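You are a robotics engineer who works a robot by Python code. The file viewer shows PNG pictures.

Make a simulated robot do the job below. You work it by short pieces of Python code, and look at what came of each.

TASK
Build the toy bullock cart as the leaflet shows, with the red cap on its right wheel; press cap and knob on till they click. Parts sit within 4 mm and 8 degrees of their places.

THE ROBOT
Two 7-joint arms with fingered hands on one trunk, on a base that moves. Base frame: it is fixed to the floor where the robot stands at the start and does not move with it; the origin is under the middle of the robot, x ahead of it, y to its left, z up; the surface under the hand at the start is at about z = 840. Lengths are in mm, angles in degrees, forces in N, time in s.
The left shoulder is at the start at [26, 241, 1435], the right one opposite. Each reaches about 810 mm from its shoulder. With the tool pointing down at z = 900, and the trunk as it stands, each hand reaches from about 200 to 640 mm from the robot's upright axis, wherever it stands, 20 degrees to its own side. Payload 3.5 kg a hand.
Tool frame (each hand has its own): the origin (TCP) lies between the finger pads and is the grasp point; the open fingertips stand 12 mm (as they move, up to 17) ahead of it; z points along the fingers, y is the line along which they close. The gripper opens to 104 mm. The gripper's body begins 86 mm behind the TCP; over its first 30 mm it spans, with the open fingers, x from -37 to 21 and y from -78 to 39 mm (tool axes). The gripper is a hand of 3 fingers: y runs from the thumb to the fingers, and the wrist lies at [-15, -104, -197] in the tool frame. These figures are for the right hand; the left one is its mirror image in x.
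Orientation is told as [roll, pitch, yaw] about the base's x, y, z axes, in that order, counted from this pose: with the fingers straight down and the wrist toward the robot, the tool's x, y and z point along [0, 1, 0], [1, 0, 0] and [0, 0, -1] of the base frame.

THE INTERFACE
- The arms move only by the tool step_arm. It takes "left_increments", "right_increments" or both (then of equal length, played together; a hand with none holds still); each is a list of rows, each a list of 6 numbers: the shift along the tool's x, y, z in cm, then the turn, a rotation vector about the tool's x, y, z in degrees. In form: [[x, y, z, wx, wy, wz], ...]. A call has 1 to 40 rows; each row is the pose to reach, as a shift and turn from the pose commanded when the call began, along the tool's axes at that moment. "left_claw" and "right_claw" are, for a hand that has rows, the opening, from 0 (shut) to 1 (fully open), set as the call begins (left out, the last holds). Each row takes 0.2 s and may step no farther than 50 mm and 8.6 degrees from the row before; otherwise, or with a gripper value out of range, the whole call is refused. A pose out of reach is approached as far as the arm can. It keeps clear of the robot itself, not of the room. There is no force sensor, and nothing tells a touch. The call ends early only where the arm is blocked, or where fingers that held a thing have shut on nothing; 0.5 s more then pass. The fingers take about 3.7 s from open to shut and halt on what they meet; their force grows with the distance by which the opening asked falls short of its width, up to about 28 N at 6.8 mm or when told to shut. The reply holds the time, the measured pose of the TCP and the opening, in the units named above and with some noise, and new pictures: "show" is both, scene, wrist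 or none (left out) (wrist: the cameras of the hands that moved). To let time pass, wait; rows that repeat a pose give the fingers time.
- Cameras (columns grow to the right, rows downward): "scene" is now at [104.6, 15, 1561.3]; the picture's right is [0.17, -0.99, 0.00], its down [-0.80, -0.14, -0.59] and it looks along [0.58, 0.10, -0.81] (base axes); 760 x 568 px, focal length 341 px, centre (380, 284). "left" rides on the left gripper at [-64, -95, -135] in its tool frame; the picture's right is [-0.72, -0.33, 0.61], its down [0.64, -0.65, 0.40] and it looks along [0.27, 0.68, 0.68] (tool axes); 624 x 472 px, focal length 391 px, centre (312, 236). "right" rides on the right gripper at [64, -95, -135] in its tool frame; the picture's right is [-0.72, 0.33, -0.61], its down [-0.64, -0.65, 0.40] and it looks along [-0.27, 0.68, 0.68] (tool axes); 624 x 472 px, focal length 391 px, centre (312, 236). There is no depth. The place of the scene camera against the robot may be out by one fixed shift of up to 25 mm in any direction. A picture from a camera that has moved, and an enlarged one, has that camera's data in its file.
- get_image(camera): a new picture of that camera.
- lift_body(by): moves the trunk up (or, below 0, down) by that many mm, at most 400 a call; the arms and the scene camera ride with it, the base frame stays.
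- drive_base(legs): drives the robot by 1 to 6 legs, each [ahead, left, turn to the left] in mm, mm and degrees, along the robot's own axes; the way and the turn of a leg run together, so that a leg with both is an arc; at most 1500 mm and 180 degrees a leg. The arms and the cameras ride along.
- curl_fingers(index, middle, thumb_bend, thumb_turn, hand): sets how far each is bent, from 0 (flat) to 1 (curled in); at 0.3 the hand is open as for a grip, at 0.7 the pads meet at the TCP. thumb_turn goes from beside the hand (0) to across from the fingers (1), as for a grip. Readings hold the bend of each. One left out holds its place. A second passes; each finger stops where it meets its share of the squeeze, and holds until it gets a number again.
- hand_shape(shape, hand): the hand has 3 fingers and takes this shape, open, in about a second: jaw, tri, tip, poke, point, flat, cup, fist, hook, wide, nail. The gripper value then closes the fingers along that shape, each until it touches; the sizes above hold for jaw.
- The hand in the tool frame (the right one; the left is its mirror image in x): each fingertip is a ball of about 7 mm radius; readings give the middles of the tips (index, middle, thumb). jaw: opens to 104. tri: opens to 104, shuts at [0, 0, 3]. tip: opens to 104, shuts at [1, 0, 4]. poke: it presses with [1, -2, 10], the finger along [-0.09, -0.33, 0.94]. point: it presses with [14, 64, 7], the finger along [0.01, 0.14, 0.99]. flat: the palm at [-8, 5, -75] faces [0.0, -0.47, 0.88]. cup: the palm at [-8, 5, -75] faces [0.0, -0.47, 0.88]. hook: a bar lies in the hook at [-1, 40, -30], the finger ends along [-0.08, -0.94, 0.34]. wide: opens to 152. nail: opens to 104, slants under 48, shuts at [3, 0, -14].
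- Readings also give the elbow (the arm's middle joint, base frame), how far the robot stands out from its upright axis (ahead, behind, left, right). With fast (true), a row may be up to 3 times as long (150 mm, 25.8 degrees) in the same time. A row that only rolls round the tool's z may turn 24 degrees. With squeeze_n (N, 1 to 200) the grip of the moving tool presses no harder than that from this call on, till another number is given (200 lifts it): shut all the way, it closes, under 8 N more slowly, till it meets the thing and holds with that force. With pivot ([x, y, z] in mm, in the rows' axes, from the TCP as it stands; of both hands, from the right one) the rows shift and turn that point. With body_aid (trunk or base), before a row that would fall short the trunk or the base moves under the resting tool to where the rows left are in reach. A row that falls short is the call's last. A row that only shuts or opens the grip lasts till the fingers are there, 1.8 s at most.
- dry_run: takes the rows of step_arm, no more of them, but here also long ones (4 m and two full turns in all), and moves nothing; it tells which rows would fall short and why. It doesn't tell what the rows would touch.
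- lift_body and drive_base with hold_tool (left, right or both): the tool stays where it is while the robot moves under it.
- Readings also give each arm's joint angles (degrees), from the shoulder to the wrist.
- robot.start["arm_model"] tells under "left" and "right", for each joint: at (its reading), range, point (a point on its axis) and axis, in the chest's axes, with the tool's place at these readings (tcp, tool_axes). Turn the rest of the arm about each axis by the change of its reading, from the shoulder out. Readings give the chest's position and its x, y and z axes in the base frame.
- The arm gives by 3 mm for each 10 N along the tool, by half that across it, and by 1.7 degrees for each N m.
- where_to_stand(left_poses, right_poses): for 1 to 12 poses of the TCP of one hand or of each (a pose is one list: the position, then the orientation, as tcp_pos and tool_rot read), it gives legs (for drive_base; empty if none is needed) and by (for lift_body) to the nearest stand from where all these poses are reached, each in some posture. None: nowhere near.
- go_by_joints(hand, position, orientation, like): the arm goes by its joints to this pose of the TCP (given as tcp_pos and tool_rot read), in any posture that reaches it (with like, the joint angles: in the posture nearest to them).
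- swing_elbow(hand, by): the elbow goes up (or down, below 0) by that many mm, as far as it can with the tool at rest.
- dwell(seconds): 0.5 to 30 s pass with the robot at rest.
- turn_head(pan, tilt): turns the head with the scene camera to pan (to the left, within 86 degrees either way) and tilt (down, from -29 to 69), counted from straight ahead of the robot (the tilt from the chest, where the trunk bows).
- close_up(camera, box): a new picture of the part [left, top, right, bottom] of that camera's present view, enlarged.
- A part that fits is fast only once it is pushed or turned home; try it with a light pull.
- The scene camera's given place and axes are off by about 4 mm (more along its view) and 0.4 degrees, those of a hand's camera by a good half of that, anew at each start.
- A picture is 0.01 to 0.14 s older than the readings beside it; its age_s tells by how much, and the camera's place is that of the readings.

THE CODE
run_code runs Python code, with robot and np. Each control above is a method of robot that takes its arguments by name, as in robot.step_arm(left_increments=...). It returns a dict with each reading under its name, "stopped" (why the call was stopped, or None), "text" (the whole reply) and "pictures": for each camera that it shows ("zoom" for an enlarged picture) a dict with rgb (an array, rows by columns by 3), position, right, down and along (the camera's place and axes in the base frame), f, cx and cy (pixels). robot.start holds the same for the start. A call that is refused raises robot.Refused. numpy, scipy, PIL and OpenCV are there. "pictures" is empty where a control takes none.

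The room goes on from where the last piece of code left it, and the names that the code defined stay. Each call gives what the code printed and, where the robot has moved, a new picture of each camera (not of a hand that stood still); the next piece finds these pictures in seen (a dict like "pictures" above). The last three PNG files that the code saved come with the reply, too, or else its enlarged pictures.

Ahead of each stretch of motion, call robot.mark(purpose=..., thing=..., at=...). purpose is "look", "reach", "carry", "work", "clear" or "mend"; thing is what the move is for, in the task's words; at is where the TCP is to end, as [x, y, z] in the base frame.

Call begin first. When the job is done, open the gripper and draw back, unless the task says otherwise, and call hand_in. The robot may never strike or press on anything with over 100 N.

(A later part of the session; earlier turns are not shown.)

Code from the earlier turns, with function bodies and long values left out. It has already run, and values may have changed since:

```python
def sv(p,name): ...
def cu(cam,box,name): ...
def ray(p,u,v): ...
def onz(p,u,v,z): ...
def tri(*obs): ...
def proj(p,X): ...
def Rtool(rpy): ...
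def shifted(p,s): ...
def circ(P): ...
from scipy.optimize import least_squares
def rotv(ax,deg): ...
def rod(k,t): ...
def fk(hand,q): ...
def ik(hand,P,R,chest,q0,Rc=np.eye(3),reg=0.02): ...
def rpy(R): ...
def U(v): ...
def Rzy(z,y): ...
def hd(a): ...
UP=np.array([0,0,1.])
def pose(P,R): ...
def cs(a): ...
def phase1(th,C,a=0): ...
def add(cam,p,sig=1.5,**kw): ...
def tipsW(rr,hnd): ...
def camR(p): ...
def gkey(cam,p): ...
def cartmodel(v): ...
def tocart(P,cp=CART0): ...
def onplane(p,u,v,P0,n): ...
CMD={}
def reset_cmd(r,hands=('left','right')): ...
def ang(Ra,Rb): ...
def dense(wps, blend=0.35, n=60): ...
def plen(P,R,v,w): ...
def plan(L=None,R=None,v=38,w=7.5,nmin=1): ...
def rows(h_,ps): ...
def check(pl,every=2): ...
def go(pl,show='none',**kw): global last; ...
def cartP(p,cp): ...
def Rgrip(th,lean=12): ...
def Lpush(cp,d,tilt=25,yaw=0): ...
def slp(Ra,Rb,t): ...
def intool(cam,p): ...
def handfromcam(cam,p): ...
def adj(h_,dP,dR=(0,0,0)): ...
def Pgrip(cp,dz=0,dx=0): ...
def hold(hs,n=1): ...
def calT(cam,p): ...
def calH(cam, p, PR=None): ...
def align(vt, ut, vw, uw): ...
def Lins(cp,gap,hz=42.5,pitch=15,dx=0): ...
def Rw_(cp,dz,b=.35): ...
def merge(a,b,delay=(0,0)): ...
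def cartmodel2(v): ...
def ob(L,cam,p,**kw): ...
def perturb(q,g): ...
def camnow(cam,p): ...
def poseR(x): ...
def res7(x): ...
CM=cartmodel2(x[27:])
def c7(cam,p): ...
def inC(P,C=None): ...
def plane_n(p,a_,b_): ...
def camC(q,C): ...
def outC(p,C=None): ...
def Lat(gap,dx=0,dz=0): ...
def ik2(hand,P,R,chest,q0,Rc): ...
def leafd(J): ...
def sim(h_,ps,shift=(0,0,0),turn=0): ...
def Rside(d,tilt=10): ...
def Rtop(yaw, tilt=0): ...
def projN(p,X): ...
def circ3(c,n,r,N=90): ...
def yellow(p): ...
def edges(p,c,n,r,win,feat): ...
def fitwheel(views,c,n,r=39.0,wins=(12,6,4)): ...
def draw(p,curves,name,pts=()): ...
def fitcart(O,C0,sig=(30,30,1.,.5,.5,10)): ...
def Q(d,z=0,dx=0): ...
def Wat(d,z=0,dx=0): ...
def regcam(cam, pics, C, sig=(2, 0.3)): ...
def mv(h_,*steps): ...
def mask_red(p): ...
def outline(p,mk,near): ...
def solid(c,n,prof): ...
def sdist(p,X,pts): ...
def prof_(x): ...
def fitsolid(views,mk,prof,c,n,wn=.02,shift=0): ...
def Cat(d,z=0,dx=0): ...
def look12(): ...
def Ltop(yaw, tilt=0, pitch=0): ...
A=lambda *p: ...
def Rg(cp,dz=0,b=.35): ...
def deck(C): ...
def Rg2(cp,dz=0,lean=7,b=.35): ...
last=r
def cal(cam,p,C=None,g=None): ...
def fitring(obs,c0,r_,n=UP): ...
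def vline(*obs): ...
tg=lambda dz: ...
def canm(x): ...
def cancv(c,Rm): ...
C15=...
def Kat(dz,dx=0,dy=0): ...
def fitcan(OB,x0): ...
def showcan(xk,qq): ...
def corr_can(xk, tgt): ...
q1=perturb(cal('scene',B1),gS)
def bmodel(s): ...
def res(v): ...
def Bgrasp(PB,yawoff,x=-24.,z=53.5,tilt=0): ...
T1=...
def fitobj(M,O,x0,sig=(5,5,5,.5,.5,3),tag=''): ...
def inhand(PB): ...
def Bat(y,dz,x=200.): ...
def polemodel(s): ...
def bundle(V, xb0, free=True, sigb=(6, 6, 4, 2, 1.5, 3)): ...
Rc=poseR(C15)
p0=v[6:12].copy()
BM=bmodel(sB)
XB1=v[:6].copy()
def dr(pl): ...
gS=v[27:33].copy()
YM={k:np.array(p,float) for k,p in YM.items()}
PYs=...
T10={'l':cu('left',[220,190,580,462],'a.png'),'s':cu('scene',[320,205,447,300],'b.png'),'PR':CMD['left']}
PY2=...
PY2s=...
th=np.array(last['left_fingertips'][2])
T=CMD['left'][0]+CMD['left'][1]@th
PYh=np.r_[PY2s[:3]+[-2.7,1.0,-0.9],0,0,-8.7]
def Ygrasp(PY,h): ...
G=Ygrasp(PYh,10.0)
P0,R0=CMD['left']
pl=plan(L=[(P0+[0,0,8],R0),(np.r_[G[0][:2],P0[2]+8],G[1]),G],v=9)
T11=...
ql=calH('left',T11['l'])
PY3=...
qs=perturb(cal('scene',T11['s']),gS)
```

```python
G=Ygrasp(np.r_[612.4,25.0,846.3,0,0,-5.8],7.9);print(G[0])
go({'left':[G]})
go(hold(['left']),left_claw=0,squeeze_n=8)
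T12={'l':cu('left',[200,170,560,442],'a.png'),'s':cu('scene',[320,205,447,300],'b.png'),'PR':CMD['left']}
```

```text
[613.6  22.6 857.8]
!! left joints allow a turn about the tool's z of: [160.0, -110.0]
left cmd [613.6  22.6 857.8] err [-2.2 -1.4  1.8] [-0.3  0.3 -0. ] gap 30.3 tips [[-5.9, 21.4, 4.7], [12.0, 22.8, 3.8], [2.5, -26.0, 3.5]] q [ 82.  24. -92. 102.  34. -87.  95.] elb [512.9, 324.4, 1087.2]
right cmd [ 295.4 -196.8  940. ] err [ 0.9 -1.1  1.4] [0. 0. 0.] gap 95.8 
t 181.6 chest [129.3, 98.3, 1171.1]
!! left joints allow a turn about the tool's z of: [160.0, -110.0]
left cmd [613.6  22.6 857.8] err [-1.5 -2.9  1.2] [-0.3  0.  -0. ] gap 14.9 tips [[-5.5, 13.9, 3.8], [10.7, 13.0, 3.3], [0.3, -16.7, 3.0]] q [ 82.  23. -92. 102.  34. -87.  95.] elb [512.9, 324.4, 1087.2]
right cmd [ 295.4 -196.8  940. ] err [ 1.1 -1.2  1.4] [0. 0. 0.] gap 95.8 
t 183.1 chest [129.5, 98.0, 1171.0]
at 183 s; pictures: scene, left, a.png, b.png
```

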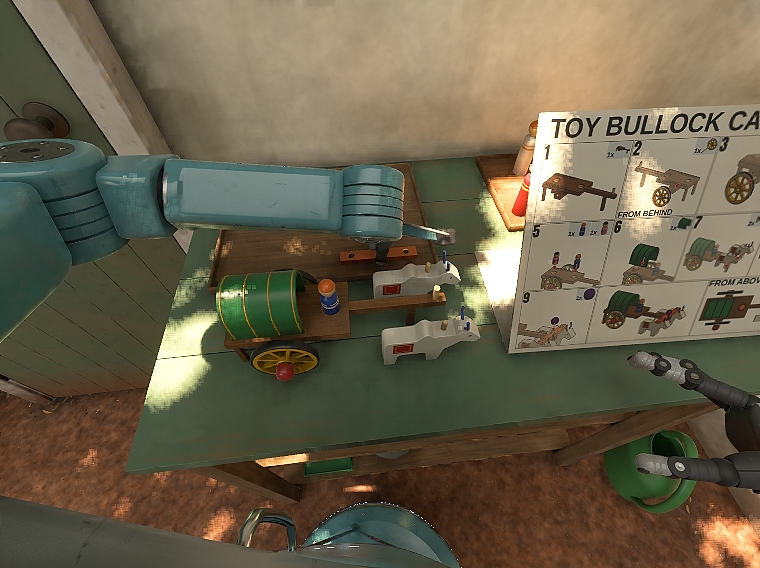

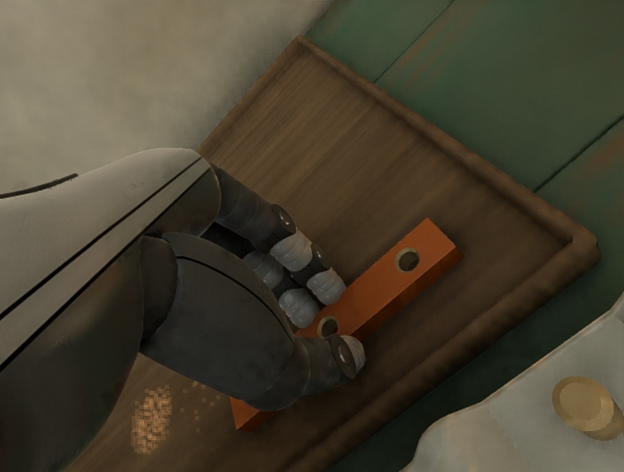

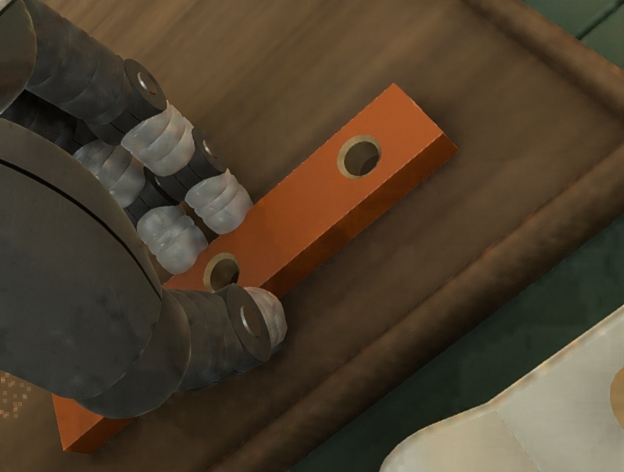

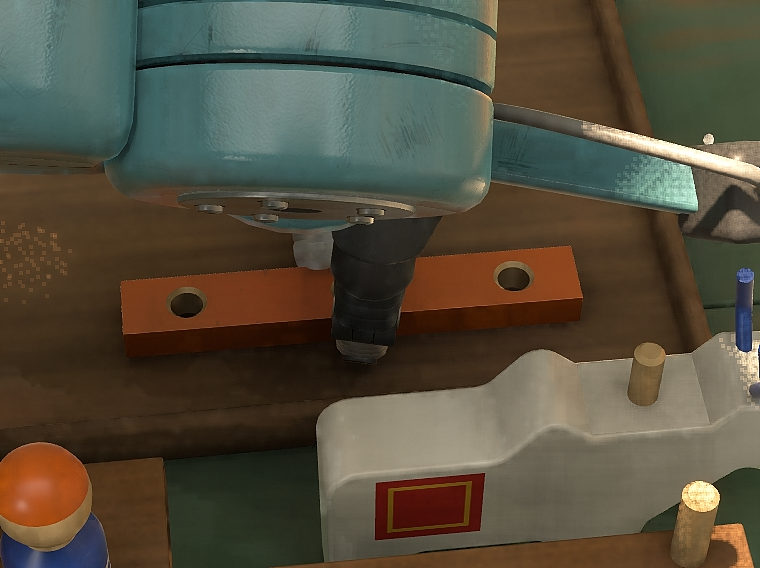

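```python
robot.mark(purpose='carry',thing='yoke',at=[479.,-33.,918.])
go(mv('left',[0,0,4],[0,0,11],[0,0,19]))
T13={'l':cu('left',[200,170,560,442],'a.png'),'s':cu('scene',[320,205,447,300],'b.png'),'PR':CMD['left']}
```

```text
!! left joints allow a turn about the tool's z of: [170.0, -120.0]
left cmd [613.6  22.6 876.8] err [ 0.4 -1.4 -0.7] [-0.2 -0.1  0.1] gap 15.0 tips [[-5.5, 13.9, 3.8], [10.7, 13.0, 3.3], [0.3, -16.7, 3.0]] q [ 85.  24. -92. 104.  36. -88.  95.] elb [517.0, 324.8, 1095.9]
right cmd [ 295.4 -196.8  940. ] err [ 1.3 -1.3  1.3] [0. 0. 0.] gap 95.8 
t 184.2 chest [129.8, 98.0, 1171.1]
at 184 s; pictures: scene, left, a.png, b.png
```

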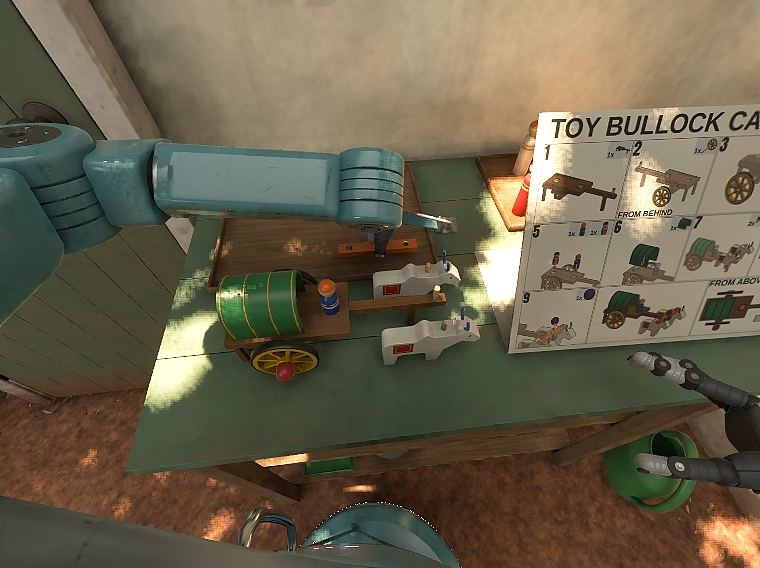

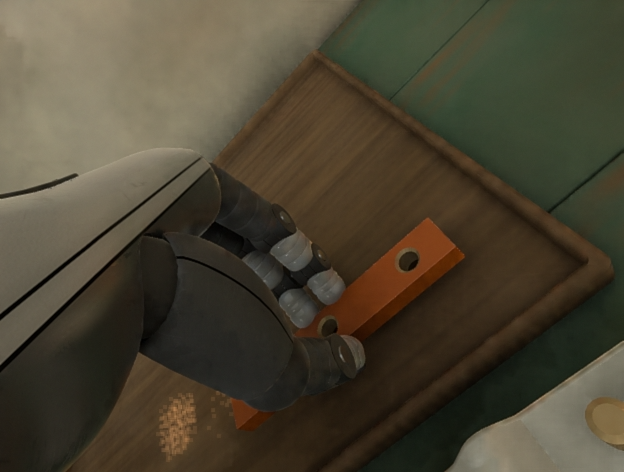

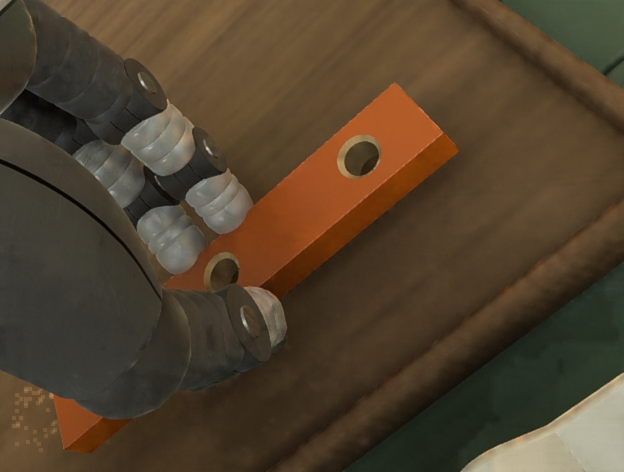

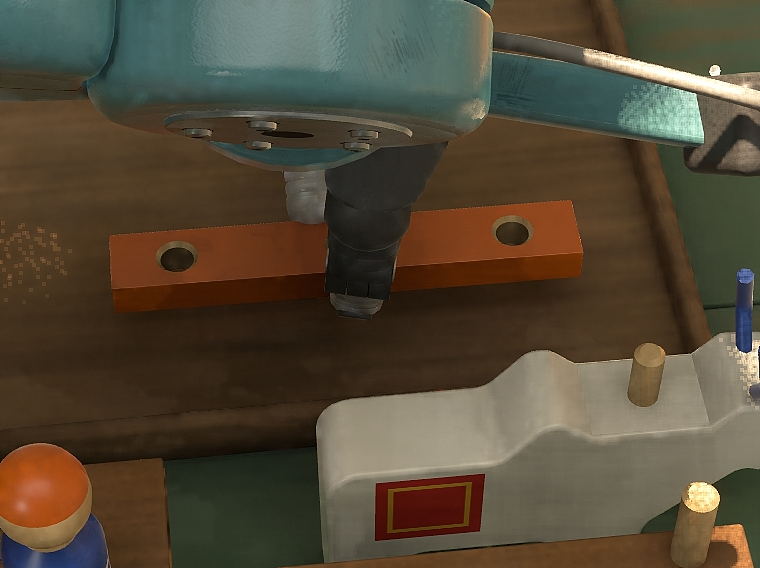

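```python
l12=calH('left',T12['l'],T12['PR']);l13=calH('left',T13['l'])
a12=fitobj(YM,[(l12,dict(hR=(360,157),hM=(222,273),fR=(393,82),nR=(443,132),nRb=(459,149),nL=(63,450),nLb=(90,454)))],[612,25,845.2,0,0,-4],sig=(6,6,3,2,4,3))
a13=fitobj(YM,[(l13,dict(hR=(360,157),hM=(222,273),fR=(394,83),nR=(443,132),nRb=(460,150),nL=(64,449),nLb=(91,454)))],[612,25,864.2,0,0,-4],sig=(6,6,3,2,4,3))
s12=perturb(cal('scene',T12['s']),gS);s13=perturb(cal('scene',T13['s']),gS)
b12=fitobj(YM,[(s12,dict(hL=(186,302),hR=(513,276),fL=(121,281),nL=(123,335),nLb=(127,357),fR=(571,246),nR=(583,298),nRb=(581,320)))],[613,25,846,0,0,-4],sig=(6,6,2,2,4,3))
b13=fitobj(YM,[(s13,dict(hL=(177,256),hR=(512,230),fL=(110,234),nL=(111,290),nLb=(115,312),fR=(571,200),nR=(583,252),nRb=(581,275)))],[613,25,863,0,0,-4],sig=(6,6,2,2,4,3))
```

```text
[612.93, 25.64, 844.61, 0.78, -0.56, -2.67] res [-0.4, -1.6, -0.2, 0.6, 1.0, -0.1, -0.1, 0.0, -0.3, 0.7, 0.2, 0.2, 0.1, -0.2]
 [612.69, 25.6, 863.4, 0.39, 0.81, -2.96] res [-0.1, -1.1, 0.2, 0.8, 0.8, -0.4, -0.2, 0.2, -0.5, 0.4, -0.1, 0.2, 0.0, -0.3]
 [614.06, 24.46, 846.53, -0.58, -0.24, -3.16] res [-0.0, 0.3, 1.3, 0.2, 0.1, -0.1, 0.2, -0.6, -0.1, 0.5, 0.3, -0.6, -0.5, -0.5, -1.3, 0.9]
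 [615.56, 25.81, 864.3, -0.65, -0.66, -3.3] res [-0.8, 0.1, 0.8, 0.1, -0.1, 0.3, 0.7, -1.4, 0.6, 0.7, 0.4, -1.0, -0.4, -0.1, -1.3, 1.2]
at 184 s; pictures: none, as the robot has not moved
```

```python
HY,HYR=inhand(np.array([612.8,25.6,863.6,0.3,0.5,-2.9]))
def Yat(z,dx=0,dy=0):
    Rr=rotv(UP,-91.1)@HYR.T;return (outC([199.9+dx,0.3+dy,z],C15)-Rr@HY,Rr)
E=Yat(93.5);E=(E[0]+[-2.5,1.5,1.2],E[1]);P0,R0=CMD['left']
wps=[(P0+[0,0,45],slp(R0,E[1],.04)),(np.array([600,18,968.]),slp(R0,E[1],.2)),(np.array([535,-5,976.]),slp(R0,E[1],.62)),(E[0]+[2,2,24],slp(R0,E[1],.97)),E]
pl=plan(L=wps,v=28);check(pl,4)
go(pl)
T14={'l':cu('left',[220,190,560,447],'a.png'),'s':cu('scene',[365,235,515,347],'b.png'),'r':cu('right',[100,250,260,371],'c.png'),'PR':CMD['left']}
```

```text
left 15 rows
   3 [599.1  17.6 961.7] q [ 93  30 -86 112  48 -84  78] 0.0 elb [ 523.  354. 1142.] wr [ 502.   75. 1155.]
   7 [549.8   0.2 974.1] q [ 94  34 -84 118  57 -69  54] 0.0 elb [ 520.  376. 1147.] wr [ 493.   98. 1167.]
   11 [496.7 -20.8 974.2] q [ 93  33 -84 117  72 -58  24] 0.0 elb [ 521.  371. 1145.] wr [ 495.   93. 1167.]
   14 [475.6 -30.7 949.4] q [ 90  31 -85 113  79 -54   8] 0.0 elb [ 521.  360. 1128.] wr [ 499.   81. 1142.]
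every row is in reach
left fingertips at the last pose, as now bent (base frame): [[468.0, -45.0, 945.0], [485.0, -46.0, 945.0], [476.0, -16.0, 944.0]]
!! left joints allow a turn about the tool's z of: [170.0, -150.0]
left cmd [475.6 -30.7 949.4] err [-0.6 -2.5 -0.8] [-0.3 -0.2  0.2] gap 15.0 tips [[-5.5, 13.9, 3.8], [10.7, 13.0, 3.3], [0.3, -16.7, 3.0]] q [ 92.  30. -86. 114.  78. -53.   9.] elb [523.0, 360.0, 1134.1]
right cmd [ 295.4 -196.8  940. ] err [ 1.4 -1.3  1.4] [0. 0. 0.] gap 95.8 
t 187.6 chest [130.7, 98.6, 1169.9]
at 188 s; pictures: scene, left, a.png, b.png, c.png
```

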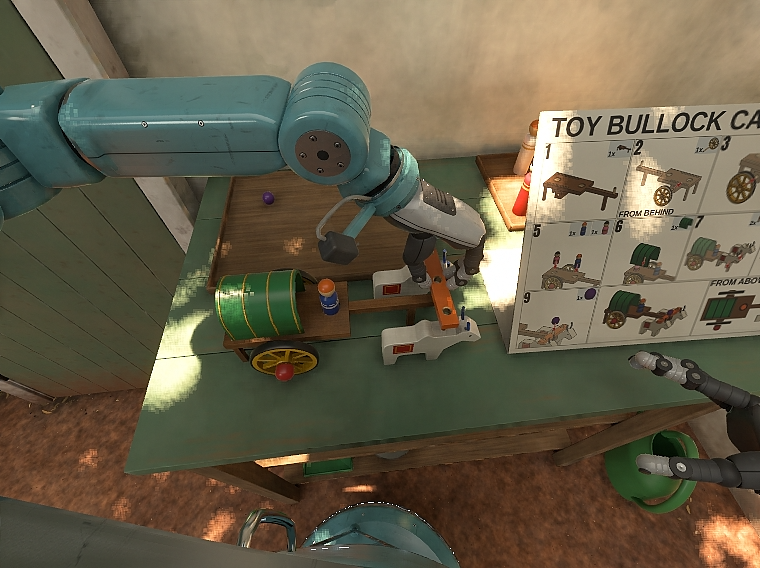

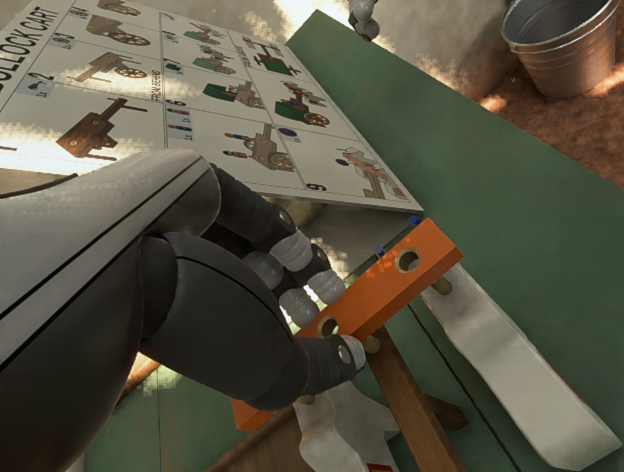

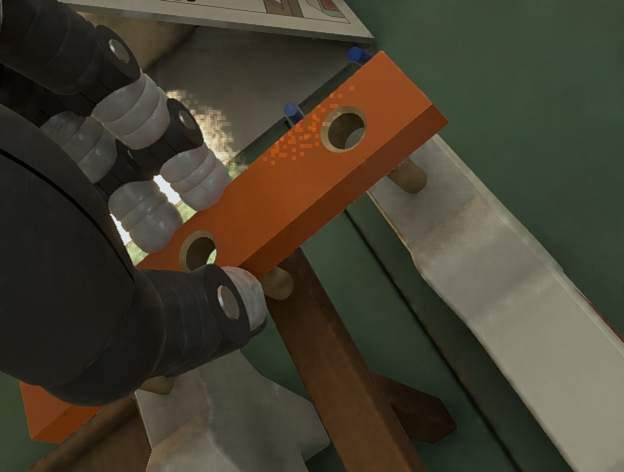

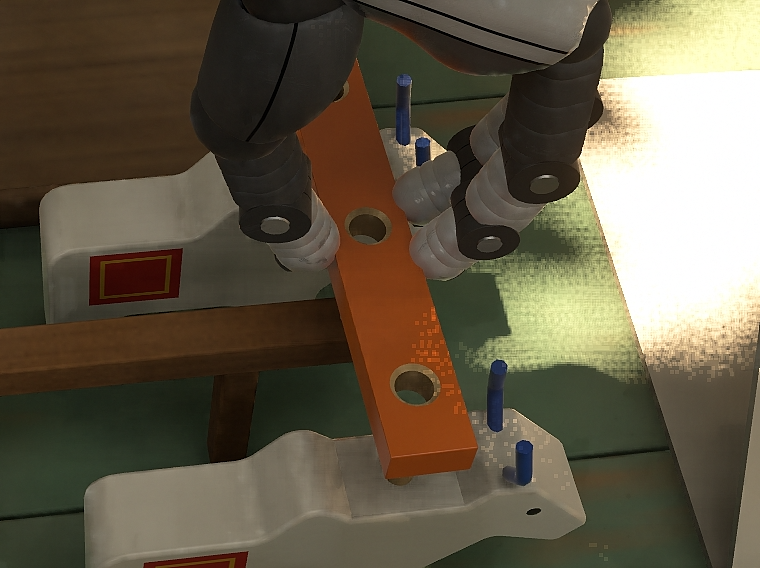

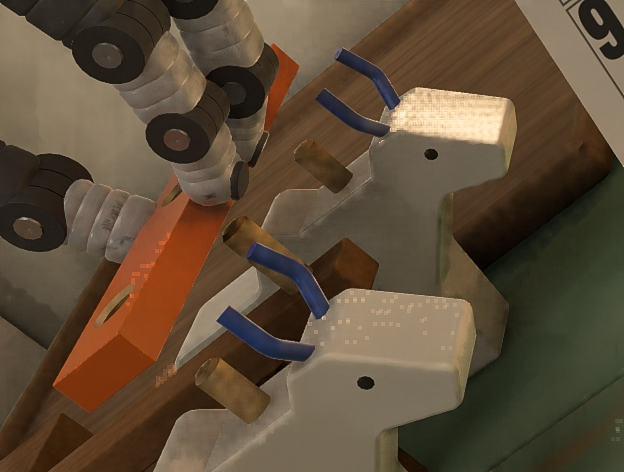

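```python
XB2=np.array([201.1,-46.0,-1.9,0,0,0.8])
for k,p in BM.items(): CM['B2'+k]=outC(p,XB2)
CM.update(polemodel(p0));CM['B1base']=outC([0,0,67],XB1);CM['B2base']=outC([0,0,67],XB2);CM['pbase']=np.array([199.9,0,65.1])
def bund(M,V,x0,sig=(6,6,5,1.5,2,2)):
    n=len(V);x0=np.array(x0,float)
    def res(v):
        out=[]
        for i,(q,oc,ob,sg) in enumerate(V):
            qq=perturb(q,v[6+6*i:12+6*i])
            out+=[(proj(qq,outC(CM[k],C15))-uv)/1.5 for k,uv in oc.items()]+[(proj(qq,outC(outC(M[k],v[:6]),C15))-uv)/1.5 for k,uv in ob.items()]
        return np.r_[np.concatenate(out),(v[:6]-x0)/np.array(sig),np.concatenate([v[6+6*i:12+6*i]/np.r_[[V[i][3][0]]*3,[V[i][3][1]]*3] for i in range(n)])]
    s=least_squares(res,np.r_[x0,np.zeros(6*n)],loss='soft_l1');v=s.x;sd=np.sqrt(np.diag(np.linalg.inv(s.jac.T@s.jac)))
    print('pose',np.round(v[:6],2).tolist(),'sd',np.round(sd[:6],2).tolist(),'\ncams',np.round(v[6:],2).tolist(),'\nres',np.round(s.fun[:-len(v)]*1.5,1).tolist());return v
RS=dict(B1horn_l=(404,79),B1horn_r=(423,142),B1bTR_r=(90,256),B1bTF_r=(183,248),B1bBF_r=(179,297),B1bBR_r=(90,305),B2horn_l=(500,366),B2horn_r=(525,446),B2eye_r=(534,511),B2bTF_r=(248,551))
RR=dict(ppeg=(234,229),tL=(348,238),dFL=(63,413),B1peg=(303,151),B1horn_r=(322,95),B1horn_l=(340,53),B1eye_r=(431,154),B2peg=(206,370),B2horn_r=(224,314),B2horn_l=(254,249),B2eye_r=(366,383))
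OYl=dict(hR=(344,129),hM=(199,252),fR=(381,51),nR=(432,104),nRb=(449,122),nL=(31,438),nLb=(59,443))
V=[(cal('scene',T14['s']),RS,dict(hM=(368,226),hR=(414,384),nR=(391,457),fR=(477,447),nRb=(387,479),fRb=(471,469)),(1,.15)),
(calH('right',T14['r']),RR,dict(hR=(115,303),nR=(53,385),fR=(119,334),fRb=(157,361),nRb=(90,413),fL=(276,43),fLb=(299,67)),(3,.3)),
(calH('left',T14['l']),dict(B2horn_r=(355,53),B2horn_l=(291,110),B2base=(412,180),pbase=(279,285)),OYl,(3,.3))]
vy=bund(YM,V,[199.9,0.3,93.5,0,0,1.4])
```

```text
pose [198.15, 1.16, 93.88, -0.09, 0.2, 1.25] sd [0.23, 0.18, 0.25, 0.21, 0.73, 0.2] 
cams [0.06, 0.29, -0.19, 0.01, -0.02, 0.13, 0.99, -0.91, 0.78, 0.11, -0.14, -0.07, 3.39, 0.21, -0.4, -0.04, 0.04, -0.03] 
res [0.7, -0.6, 1.4, -0.2, 0.5, 1.0, -0.2, -0.2, -0.2, -0.3, -0.0, 0.7, -0.9, 0.1, 0.0, 1.4, -0.8, -0.7, -0.8, -0.3, 0.5, -0.3, 1.1, 0.8, 0.9, -0.0, 0.5, -0.2, -1.7, -0.3, -1.8, -0.3, -0.3, -0.9, 0.1, -0.2, -1.0, 0.2, 0.7, -1.6, -0.2, -0.9, 0.2, 0.5, 0.9, -0.1, 1.0, 0.8, 0.4, -0.3, -1.1, 1.1, -0.5, -0.3, 0.1, 2.6, 0.4, -0.4, -0.9, -1.2, -0.6, 0.7, 2.0, -0.5, -2.8, 0.9, 0.9, 0.4, -0.1, 0.8, -1.1, 0.2, 0.1, -0.7, 3.1, 0.1, 0.1, -0.6, -0.8, 0.8, 0.1, -0.1, -0.2, -0.3, 0.3, 0.8, -0.4, -0.1, 0.3, -0.6]
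at 188 s; pictures: none, as the robot has not moved
```

```python
d=Rc@np.array([1.75,-0.85,0])
go(mv('left',d+[0,0,-3],d+[0,0,-6.4]))
T15={'l':cu('left',[220,190,560,447],'a.png'),'s':cu('scene',[365,235,515,347],'b.png'),'r':cu('right',[100,250,260,371],'c.png'),'PR':CMD['left']}
```

```text
!! left joints allow a turn about the tool's z of: [170.0, -180.0]
left cmd [474.6 -32.4 943. ] err [-1.  -1.9 -0.8] [ 0.  -0.2  0.2] gap 14.9 tips [[-5.5, 13.9, 3.8], [9.5, 12.5, 3.8], [0.3, -16.7, 3.0]] q [ 91.  30. -87. 113.  77. -52.   9.] elb [521.6, 353.8, 1128.3]
right cmd [ 295.4 -196.8  940. ] err [ 1.4 -1.3  1.3] [0. 0. 0.] gap 95.8 
t 188.3 chest [130.7, 98.6, 1169.9]
at 188 s; pictures: scene, left, a.png, b.png, c.png
```

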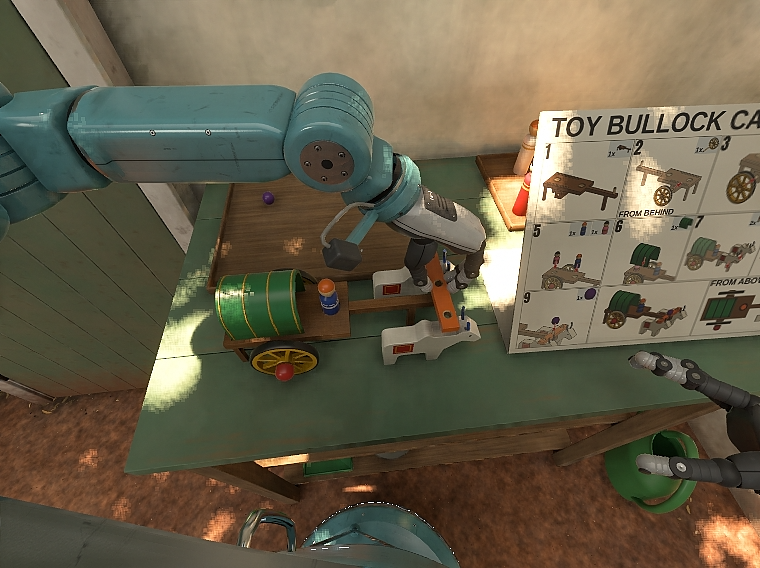

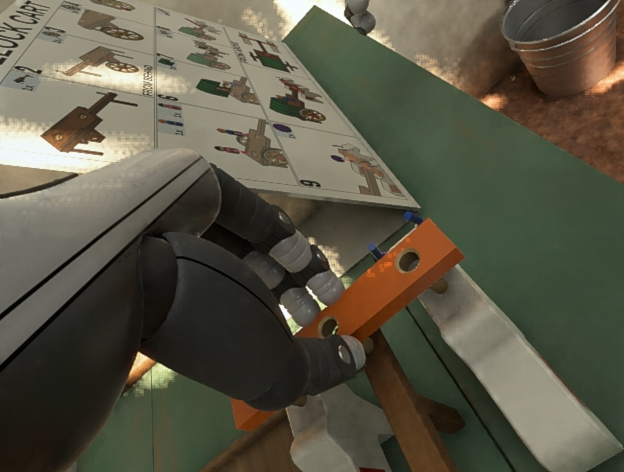

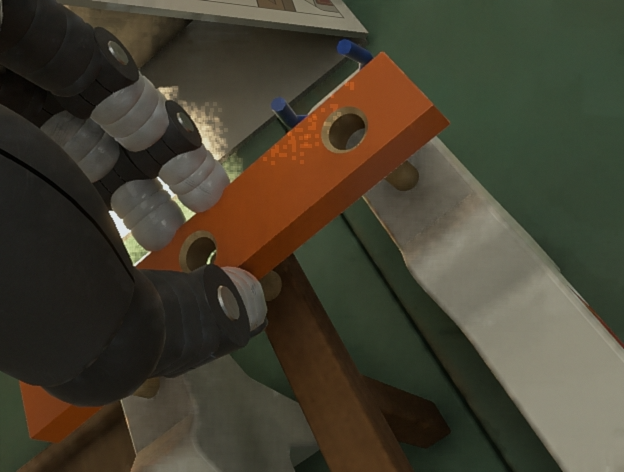

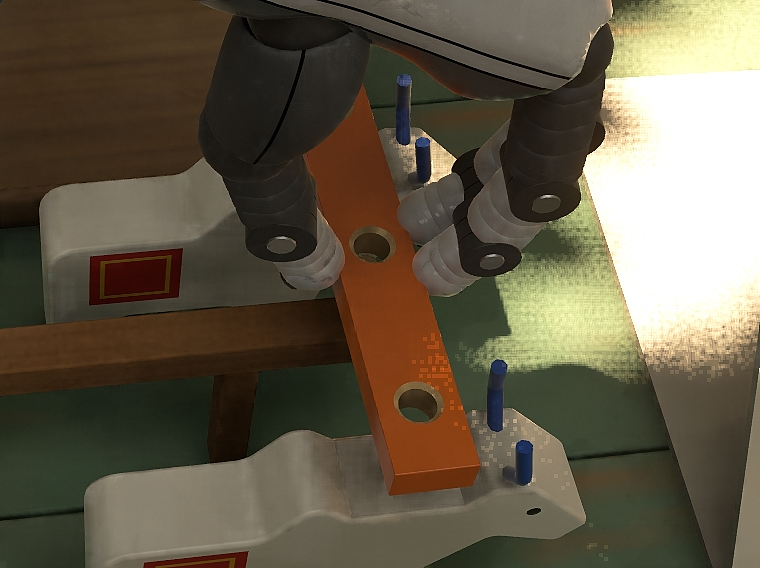

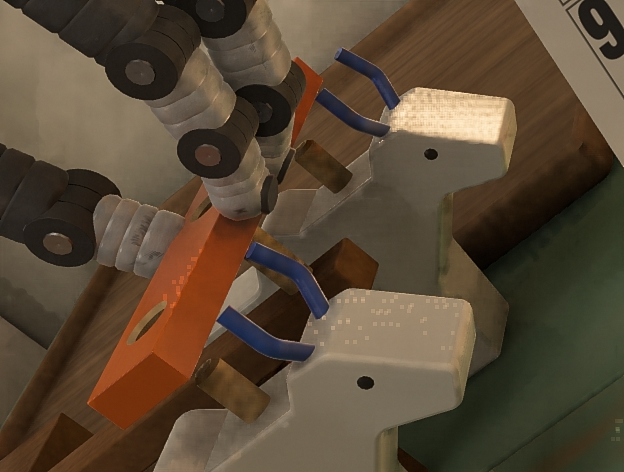

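```python
V=[(cal('scene',T15['s']),RS,dict(hM=(372,245),hR=(418,402),nR=(395,475),fR=(480,465),nRb=(391,496),fRb=(474,486)),(1,.15)),
(calH('right',T15['r']),RR,dict(hR=(147,322),nR=(87,403),fR=(152,351),fRb=(191,378),nRb=(124,430),fL=(298,57),fLb=(322,81)),(3,.3)),
(calH('left',T15['l']),dict(B2horn_r=(343,46),B2horn_l=(278,104),B2base=(405,178)),{k:(u+.7,w+.7) for k,(u,w) in OYl.items()},(3,.3))]
vy=bund(YM,V,[199.9,0.3,87.5,0,0,1.4])
```

```text
pose [200.1, 0.59, 86.62, 0.04, -0.15, 1.28] sd [0.23, 0.19, 0.23, 0.21, 0.72, 0.2] 
cams [0.11, 0.23, -0.15, 0.01, -0.02, 0.12, 0.76, -0.94, 0.69, 0.13, -0.14, -0.06, 3.49, 0.03, -1.3, -0.02, -0.05, 0.05] 
res [0.7, -0.5, 1.5, -0.1, 0.5, 1.0, -0.2, -0.1, -0.3, -0.2, -0.1, 0.7, -0.9, 0.3, 0.1, 1.6, -0.8, -0.6, -0.9, -0.1, 0.6, -0.4, 0.8, 0.9, 1.0, -0.2, 0.4, -0.5, -1.3, -0.3, -1.6, -0.5, -0.3, -0.9, 0.0, -0.2, -0.9, 0.3, 0.7, -1.5, -0.2, -0.8, 0.2, 0.6, 0.8, -0.1, 1.0, 0.7, 0.4, -0.4, -1.1, 1.1, -0.6, -0.4, -0.0, 0.8, 0.5, -0.6, -0.2, -0.2, -1.3, 1.0, 1.7, -0.3, -1.8, 0.8, 0.8, 0.0, 1.3, 0.7, -0.3, 1.3, -1.2, -1.5, 0.1, -0.7, -0.7, 0.8, 0.0, -0.3, 0.1, -0.3, 0.4, 0.6, -0.2, 0.1, 0.4, -0.5]
at 188 s; pictures: none, as the robot has not moved
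```

```python
d=Rc@np.array([-0.15,-0.2,0])
go(plan(L=mv('left',d+[0,0,-12.5])['left'],v=3))
T16={'l':cu('left',[220,190,560,447],'a.png'),'s':cu('scene',[365,235,515,347],'b.png'),'r':cu('right',[100,250,260,371],'c.png'),'PR':CMD['left']}
```

```text
!! left joints allow a turn about the tool's z of: [170.0, -160.0]
left cmd [474.4 -32.3 930.5] err [-0.2 -0.8 -0.6] [-0.3 -0.2  0.3] gap 14.9 tips [[-5.5, 13.9, 3.8], [9.5, 12.5, 3.8], [0.3, -16.7, 3.0]] q [ 89.  30. -88. 113.  76. -52.   9.] elb [520.3, 355.2, 1123.6]
right cmd [ 295.4 -196.8  940. ] err [ 1.3 -1.3  1.3] [0. 0. 0.] gap 95.8 
t 189.6 chest [130.6, 98.6, 1169.9]
at 190 s; pictures: scene, left, a.png, b.png, c.png
```

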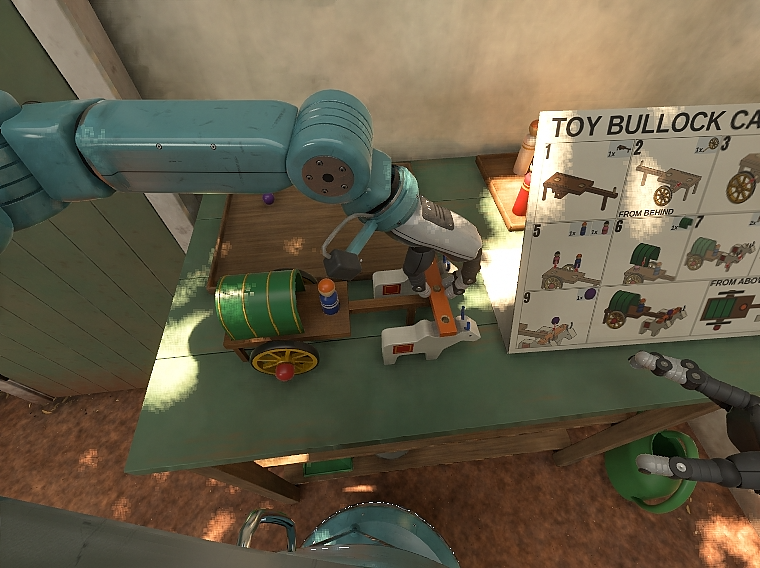

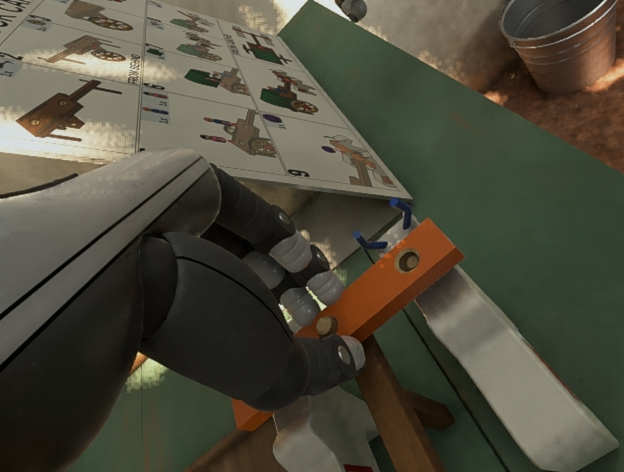

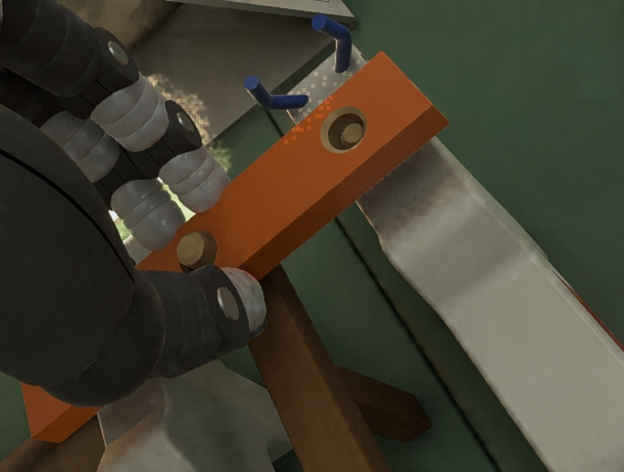

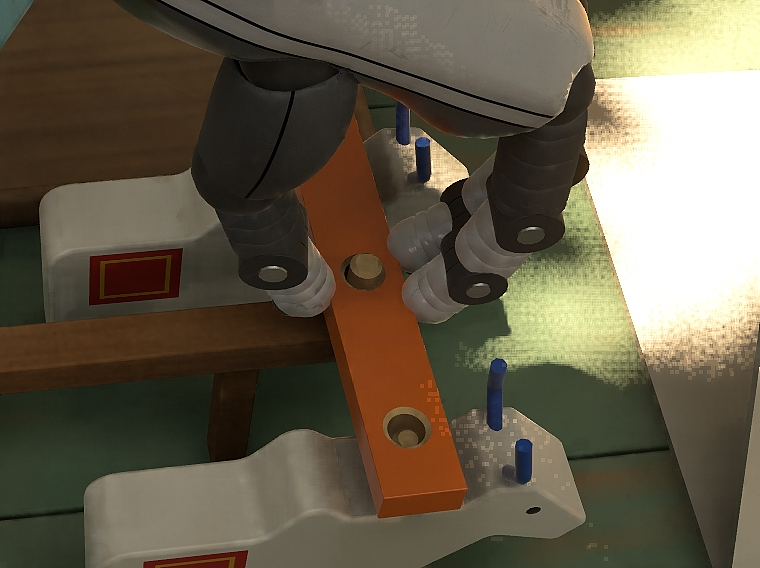

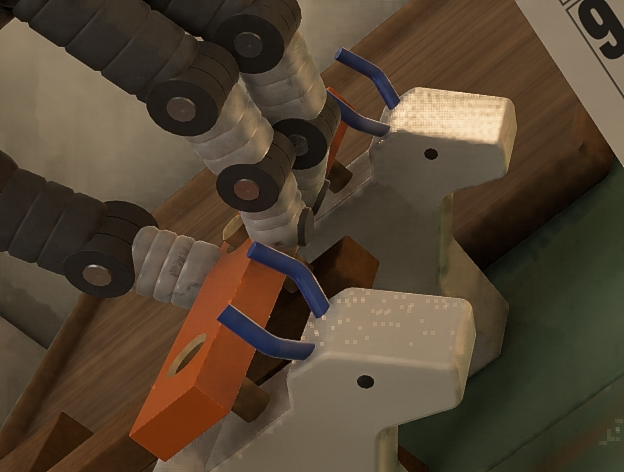

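```python
d=Rc@np.array([0.4,-0.4,0])
go(plan(L=mv('left',d+[0,0,-8.2])['left'],v=3.5))
T17={'s':cu('scene',[365,235,515,347],'b.png'),'r':cu('right',[100,250,260,371],'c.png'),'k':cu('scene',[205,150,332,245],'a.png'),'PR':CMD['left']}
```

```text
!! left joints allow a turn about the tool's z of: [170.0, -150.0]
left cmd [474.  -32.7 922.3] err [ 0.3 -0.6 -0.7] [-0.3 -0.2  0.3] gap 14.9 tips [[-5.5, 13.9, 3.8], [9.5, 12.5, 3.8], [0.3, -16.7, 3.0]] q [ 88.  30. -88. 113.  75. -51.   9.] elb [520.2, 356.4, 1118.4]
right cmd [ 295.4 -196.8  940. ] err [ 1.4 -1.3  1.3] [0. 0. 0.] gap 95.8 
t 190.7 chest [130.7, 98.6, 1169.9]
at 191 s; pictures: scene, left, b.png, c.png, a.png
```

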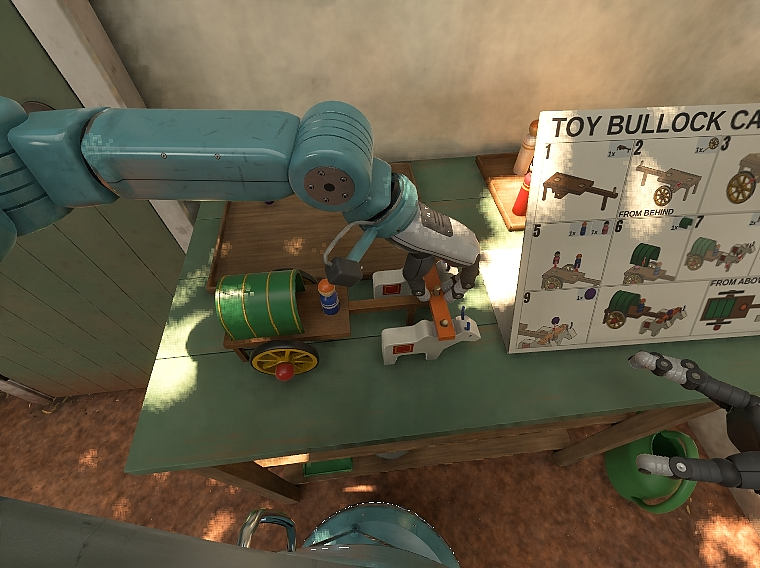

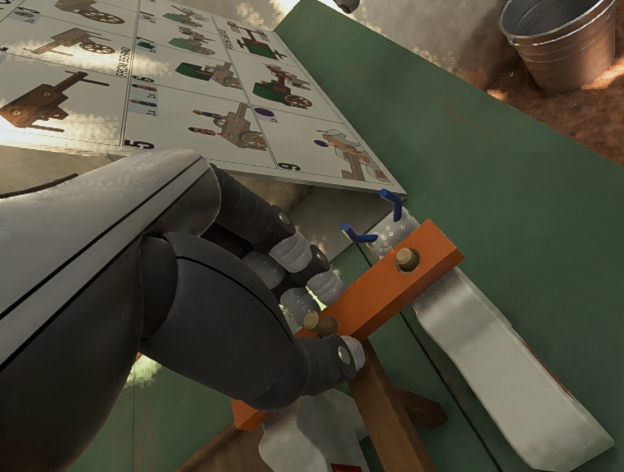

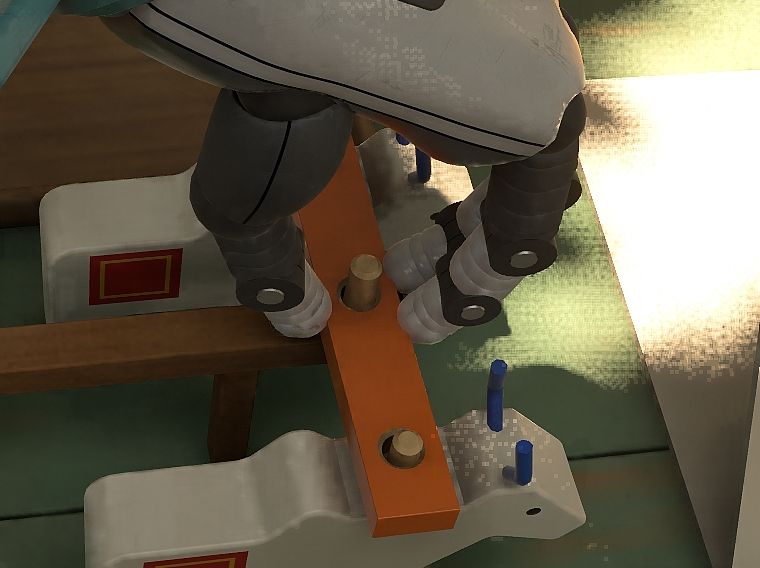

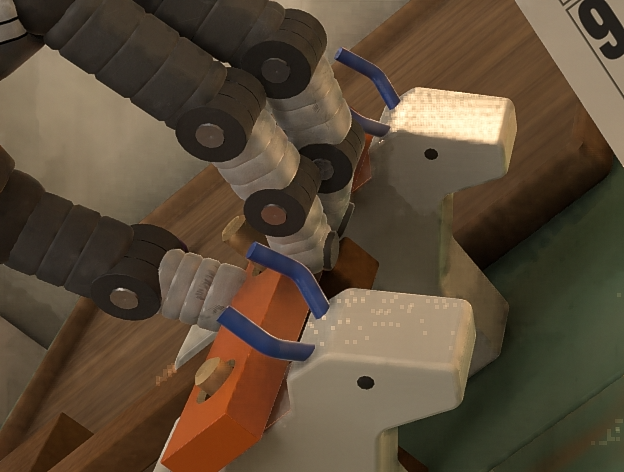

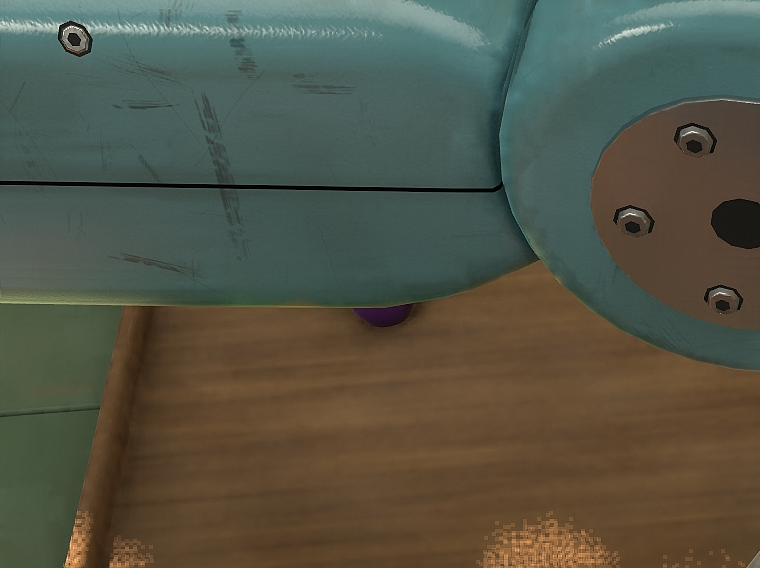

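```python
l1=calH('left',T1['z'],T1['PR'])
print('knob',onz(q1,381,440,856),onz(l1,482,426,856.8),tri((q1,381,440),(l1,482,426)))
KN=onz(l1,482,426,856.8)+[-0.5,0.5,0]
RK=Ltop(-35,0,2)
def Kgrasp(K): return (K-RK@np.array([2.3,-0.5,3.8]),RK)
G=Kgrasp(KN);P0,R0=CMD['left']
robot.mark(purpose='clear',thing='yoke',at=[float(x) for x in P0+[0,0,45]])
go(hold(['left']),left_claw=0.33)
wps=[(P0+[0,0,32],R0),(P0+[12,14,52],slp(R0,RK,.05)),(np.array([640,100,965.]),slp(R0,RK,.55)),(G[0]+[-15,-12,60],slp(R0,RK,.97)),(G[0]+[0,0,26],RK)]
pl=plan(L=wps);check(pl,4)
robot.mark(purpose='reach',thing='knob',at=[float(x) for x in G[0]])
go(pl)
T18={'l':cu('left',[240,220,480,402],'a.png'),'s':cu('scene',[205,150,332,245],'b.png'),'c':cu('scene',[365,245,515,357],'c.png'),'PR':CMD['left']}
```

```text
knob [782.7 210.7 856. ] [781.4 211.2 856.8] (array([781.3, 210.8, 857.1]), [0.3, 0.3])
!! left joints allow a turn about the tool's z of: [170.0, -150.0]
left cmd [474.  -32.7 922.3] err [-0.  -0.7 -0.7] [-0.1 -0.3  0.2] gap 36.7 tips [[-6.0, 24.1, 3.8], [11.0, 23.9, 3.3], [-0.3, -28.2, 3.3]] q [ 88.  30. -88. 113.  75. -51.   9.] elb [520.2, 356.4, 1118.4]
right cmd [ 295.4 -196.8  940. ] err [ 1.3 -1.3  1.3] [0. 0. 0.] gap 95.8 
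t 192.5 chest [130.6, 98.6, 1169.9]
left 14 rows
   3 [540.6  23.4 971. ] q [ 94  41 -84 114  80 -55  12] 0.0 elb [ 511.  415. 1146.] wr [ 538.  137. 1164.]
   7 [652.9 110.1 958.6] q [ 92  52 -84 105  77 -53  14] 0.0 elb [ 489.  467. 1145.] wr [ 609.  214. 1152.]
   11 [760.5 194.2 918.3] q [ 89  53 -85  86  73 -49  18] 0.0 elb [ 485.  472. 1132.] wr [ 682.  274. 1112.]
   13 [779.8 209.6 886.6] q [ 86  52 -86  80  73 -44  16] 0.0 elb [ 486.  465. 1120.] wr [ 697.  286. 1080.]
every row is in reach
left fingertips at the last pose, as now bent (base frame): [[795.0, 190.0, 883.0], [805.0, 204.0, 883.0], [756.0, 224.0, 882.0]]
!! left joints allow a turn about the tool's z of: [60.0, -120.0]
left cmd [779.8 209.6 886.6] err [-0.8 -0.6 -2.5] [-0.  -0.2  0.4] gap 32.5 tips [[-6.0, 24.1, 3.8], [11.0, 23.9, 3.3], [0.6, -24.8, 3.0]] q [ 85.  51. -86.  80.  72. -44.  17.] elb [485.6, 462.2, 1122.5]
right cmd [ 295.4 -196.8  940. ] err [ 1.4 -1.3  1.3] [0. 0. 0.] gap 95.8 
t 195.7 chest [130.1, 98.9, 1171.9]
at 196 s; pictures: scene, left, a.png, b.png, c.png
```

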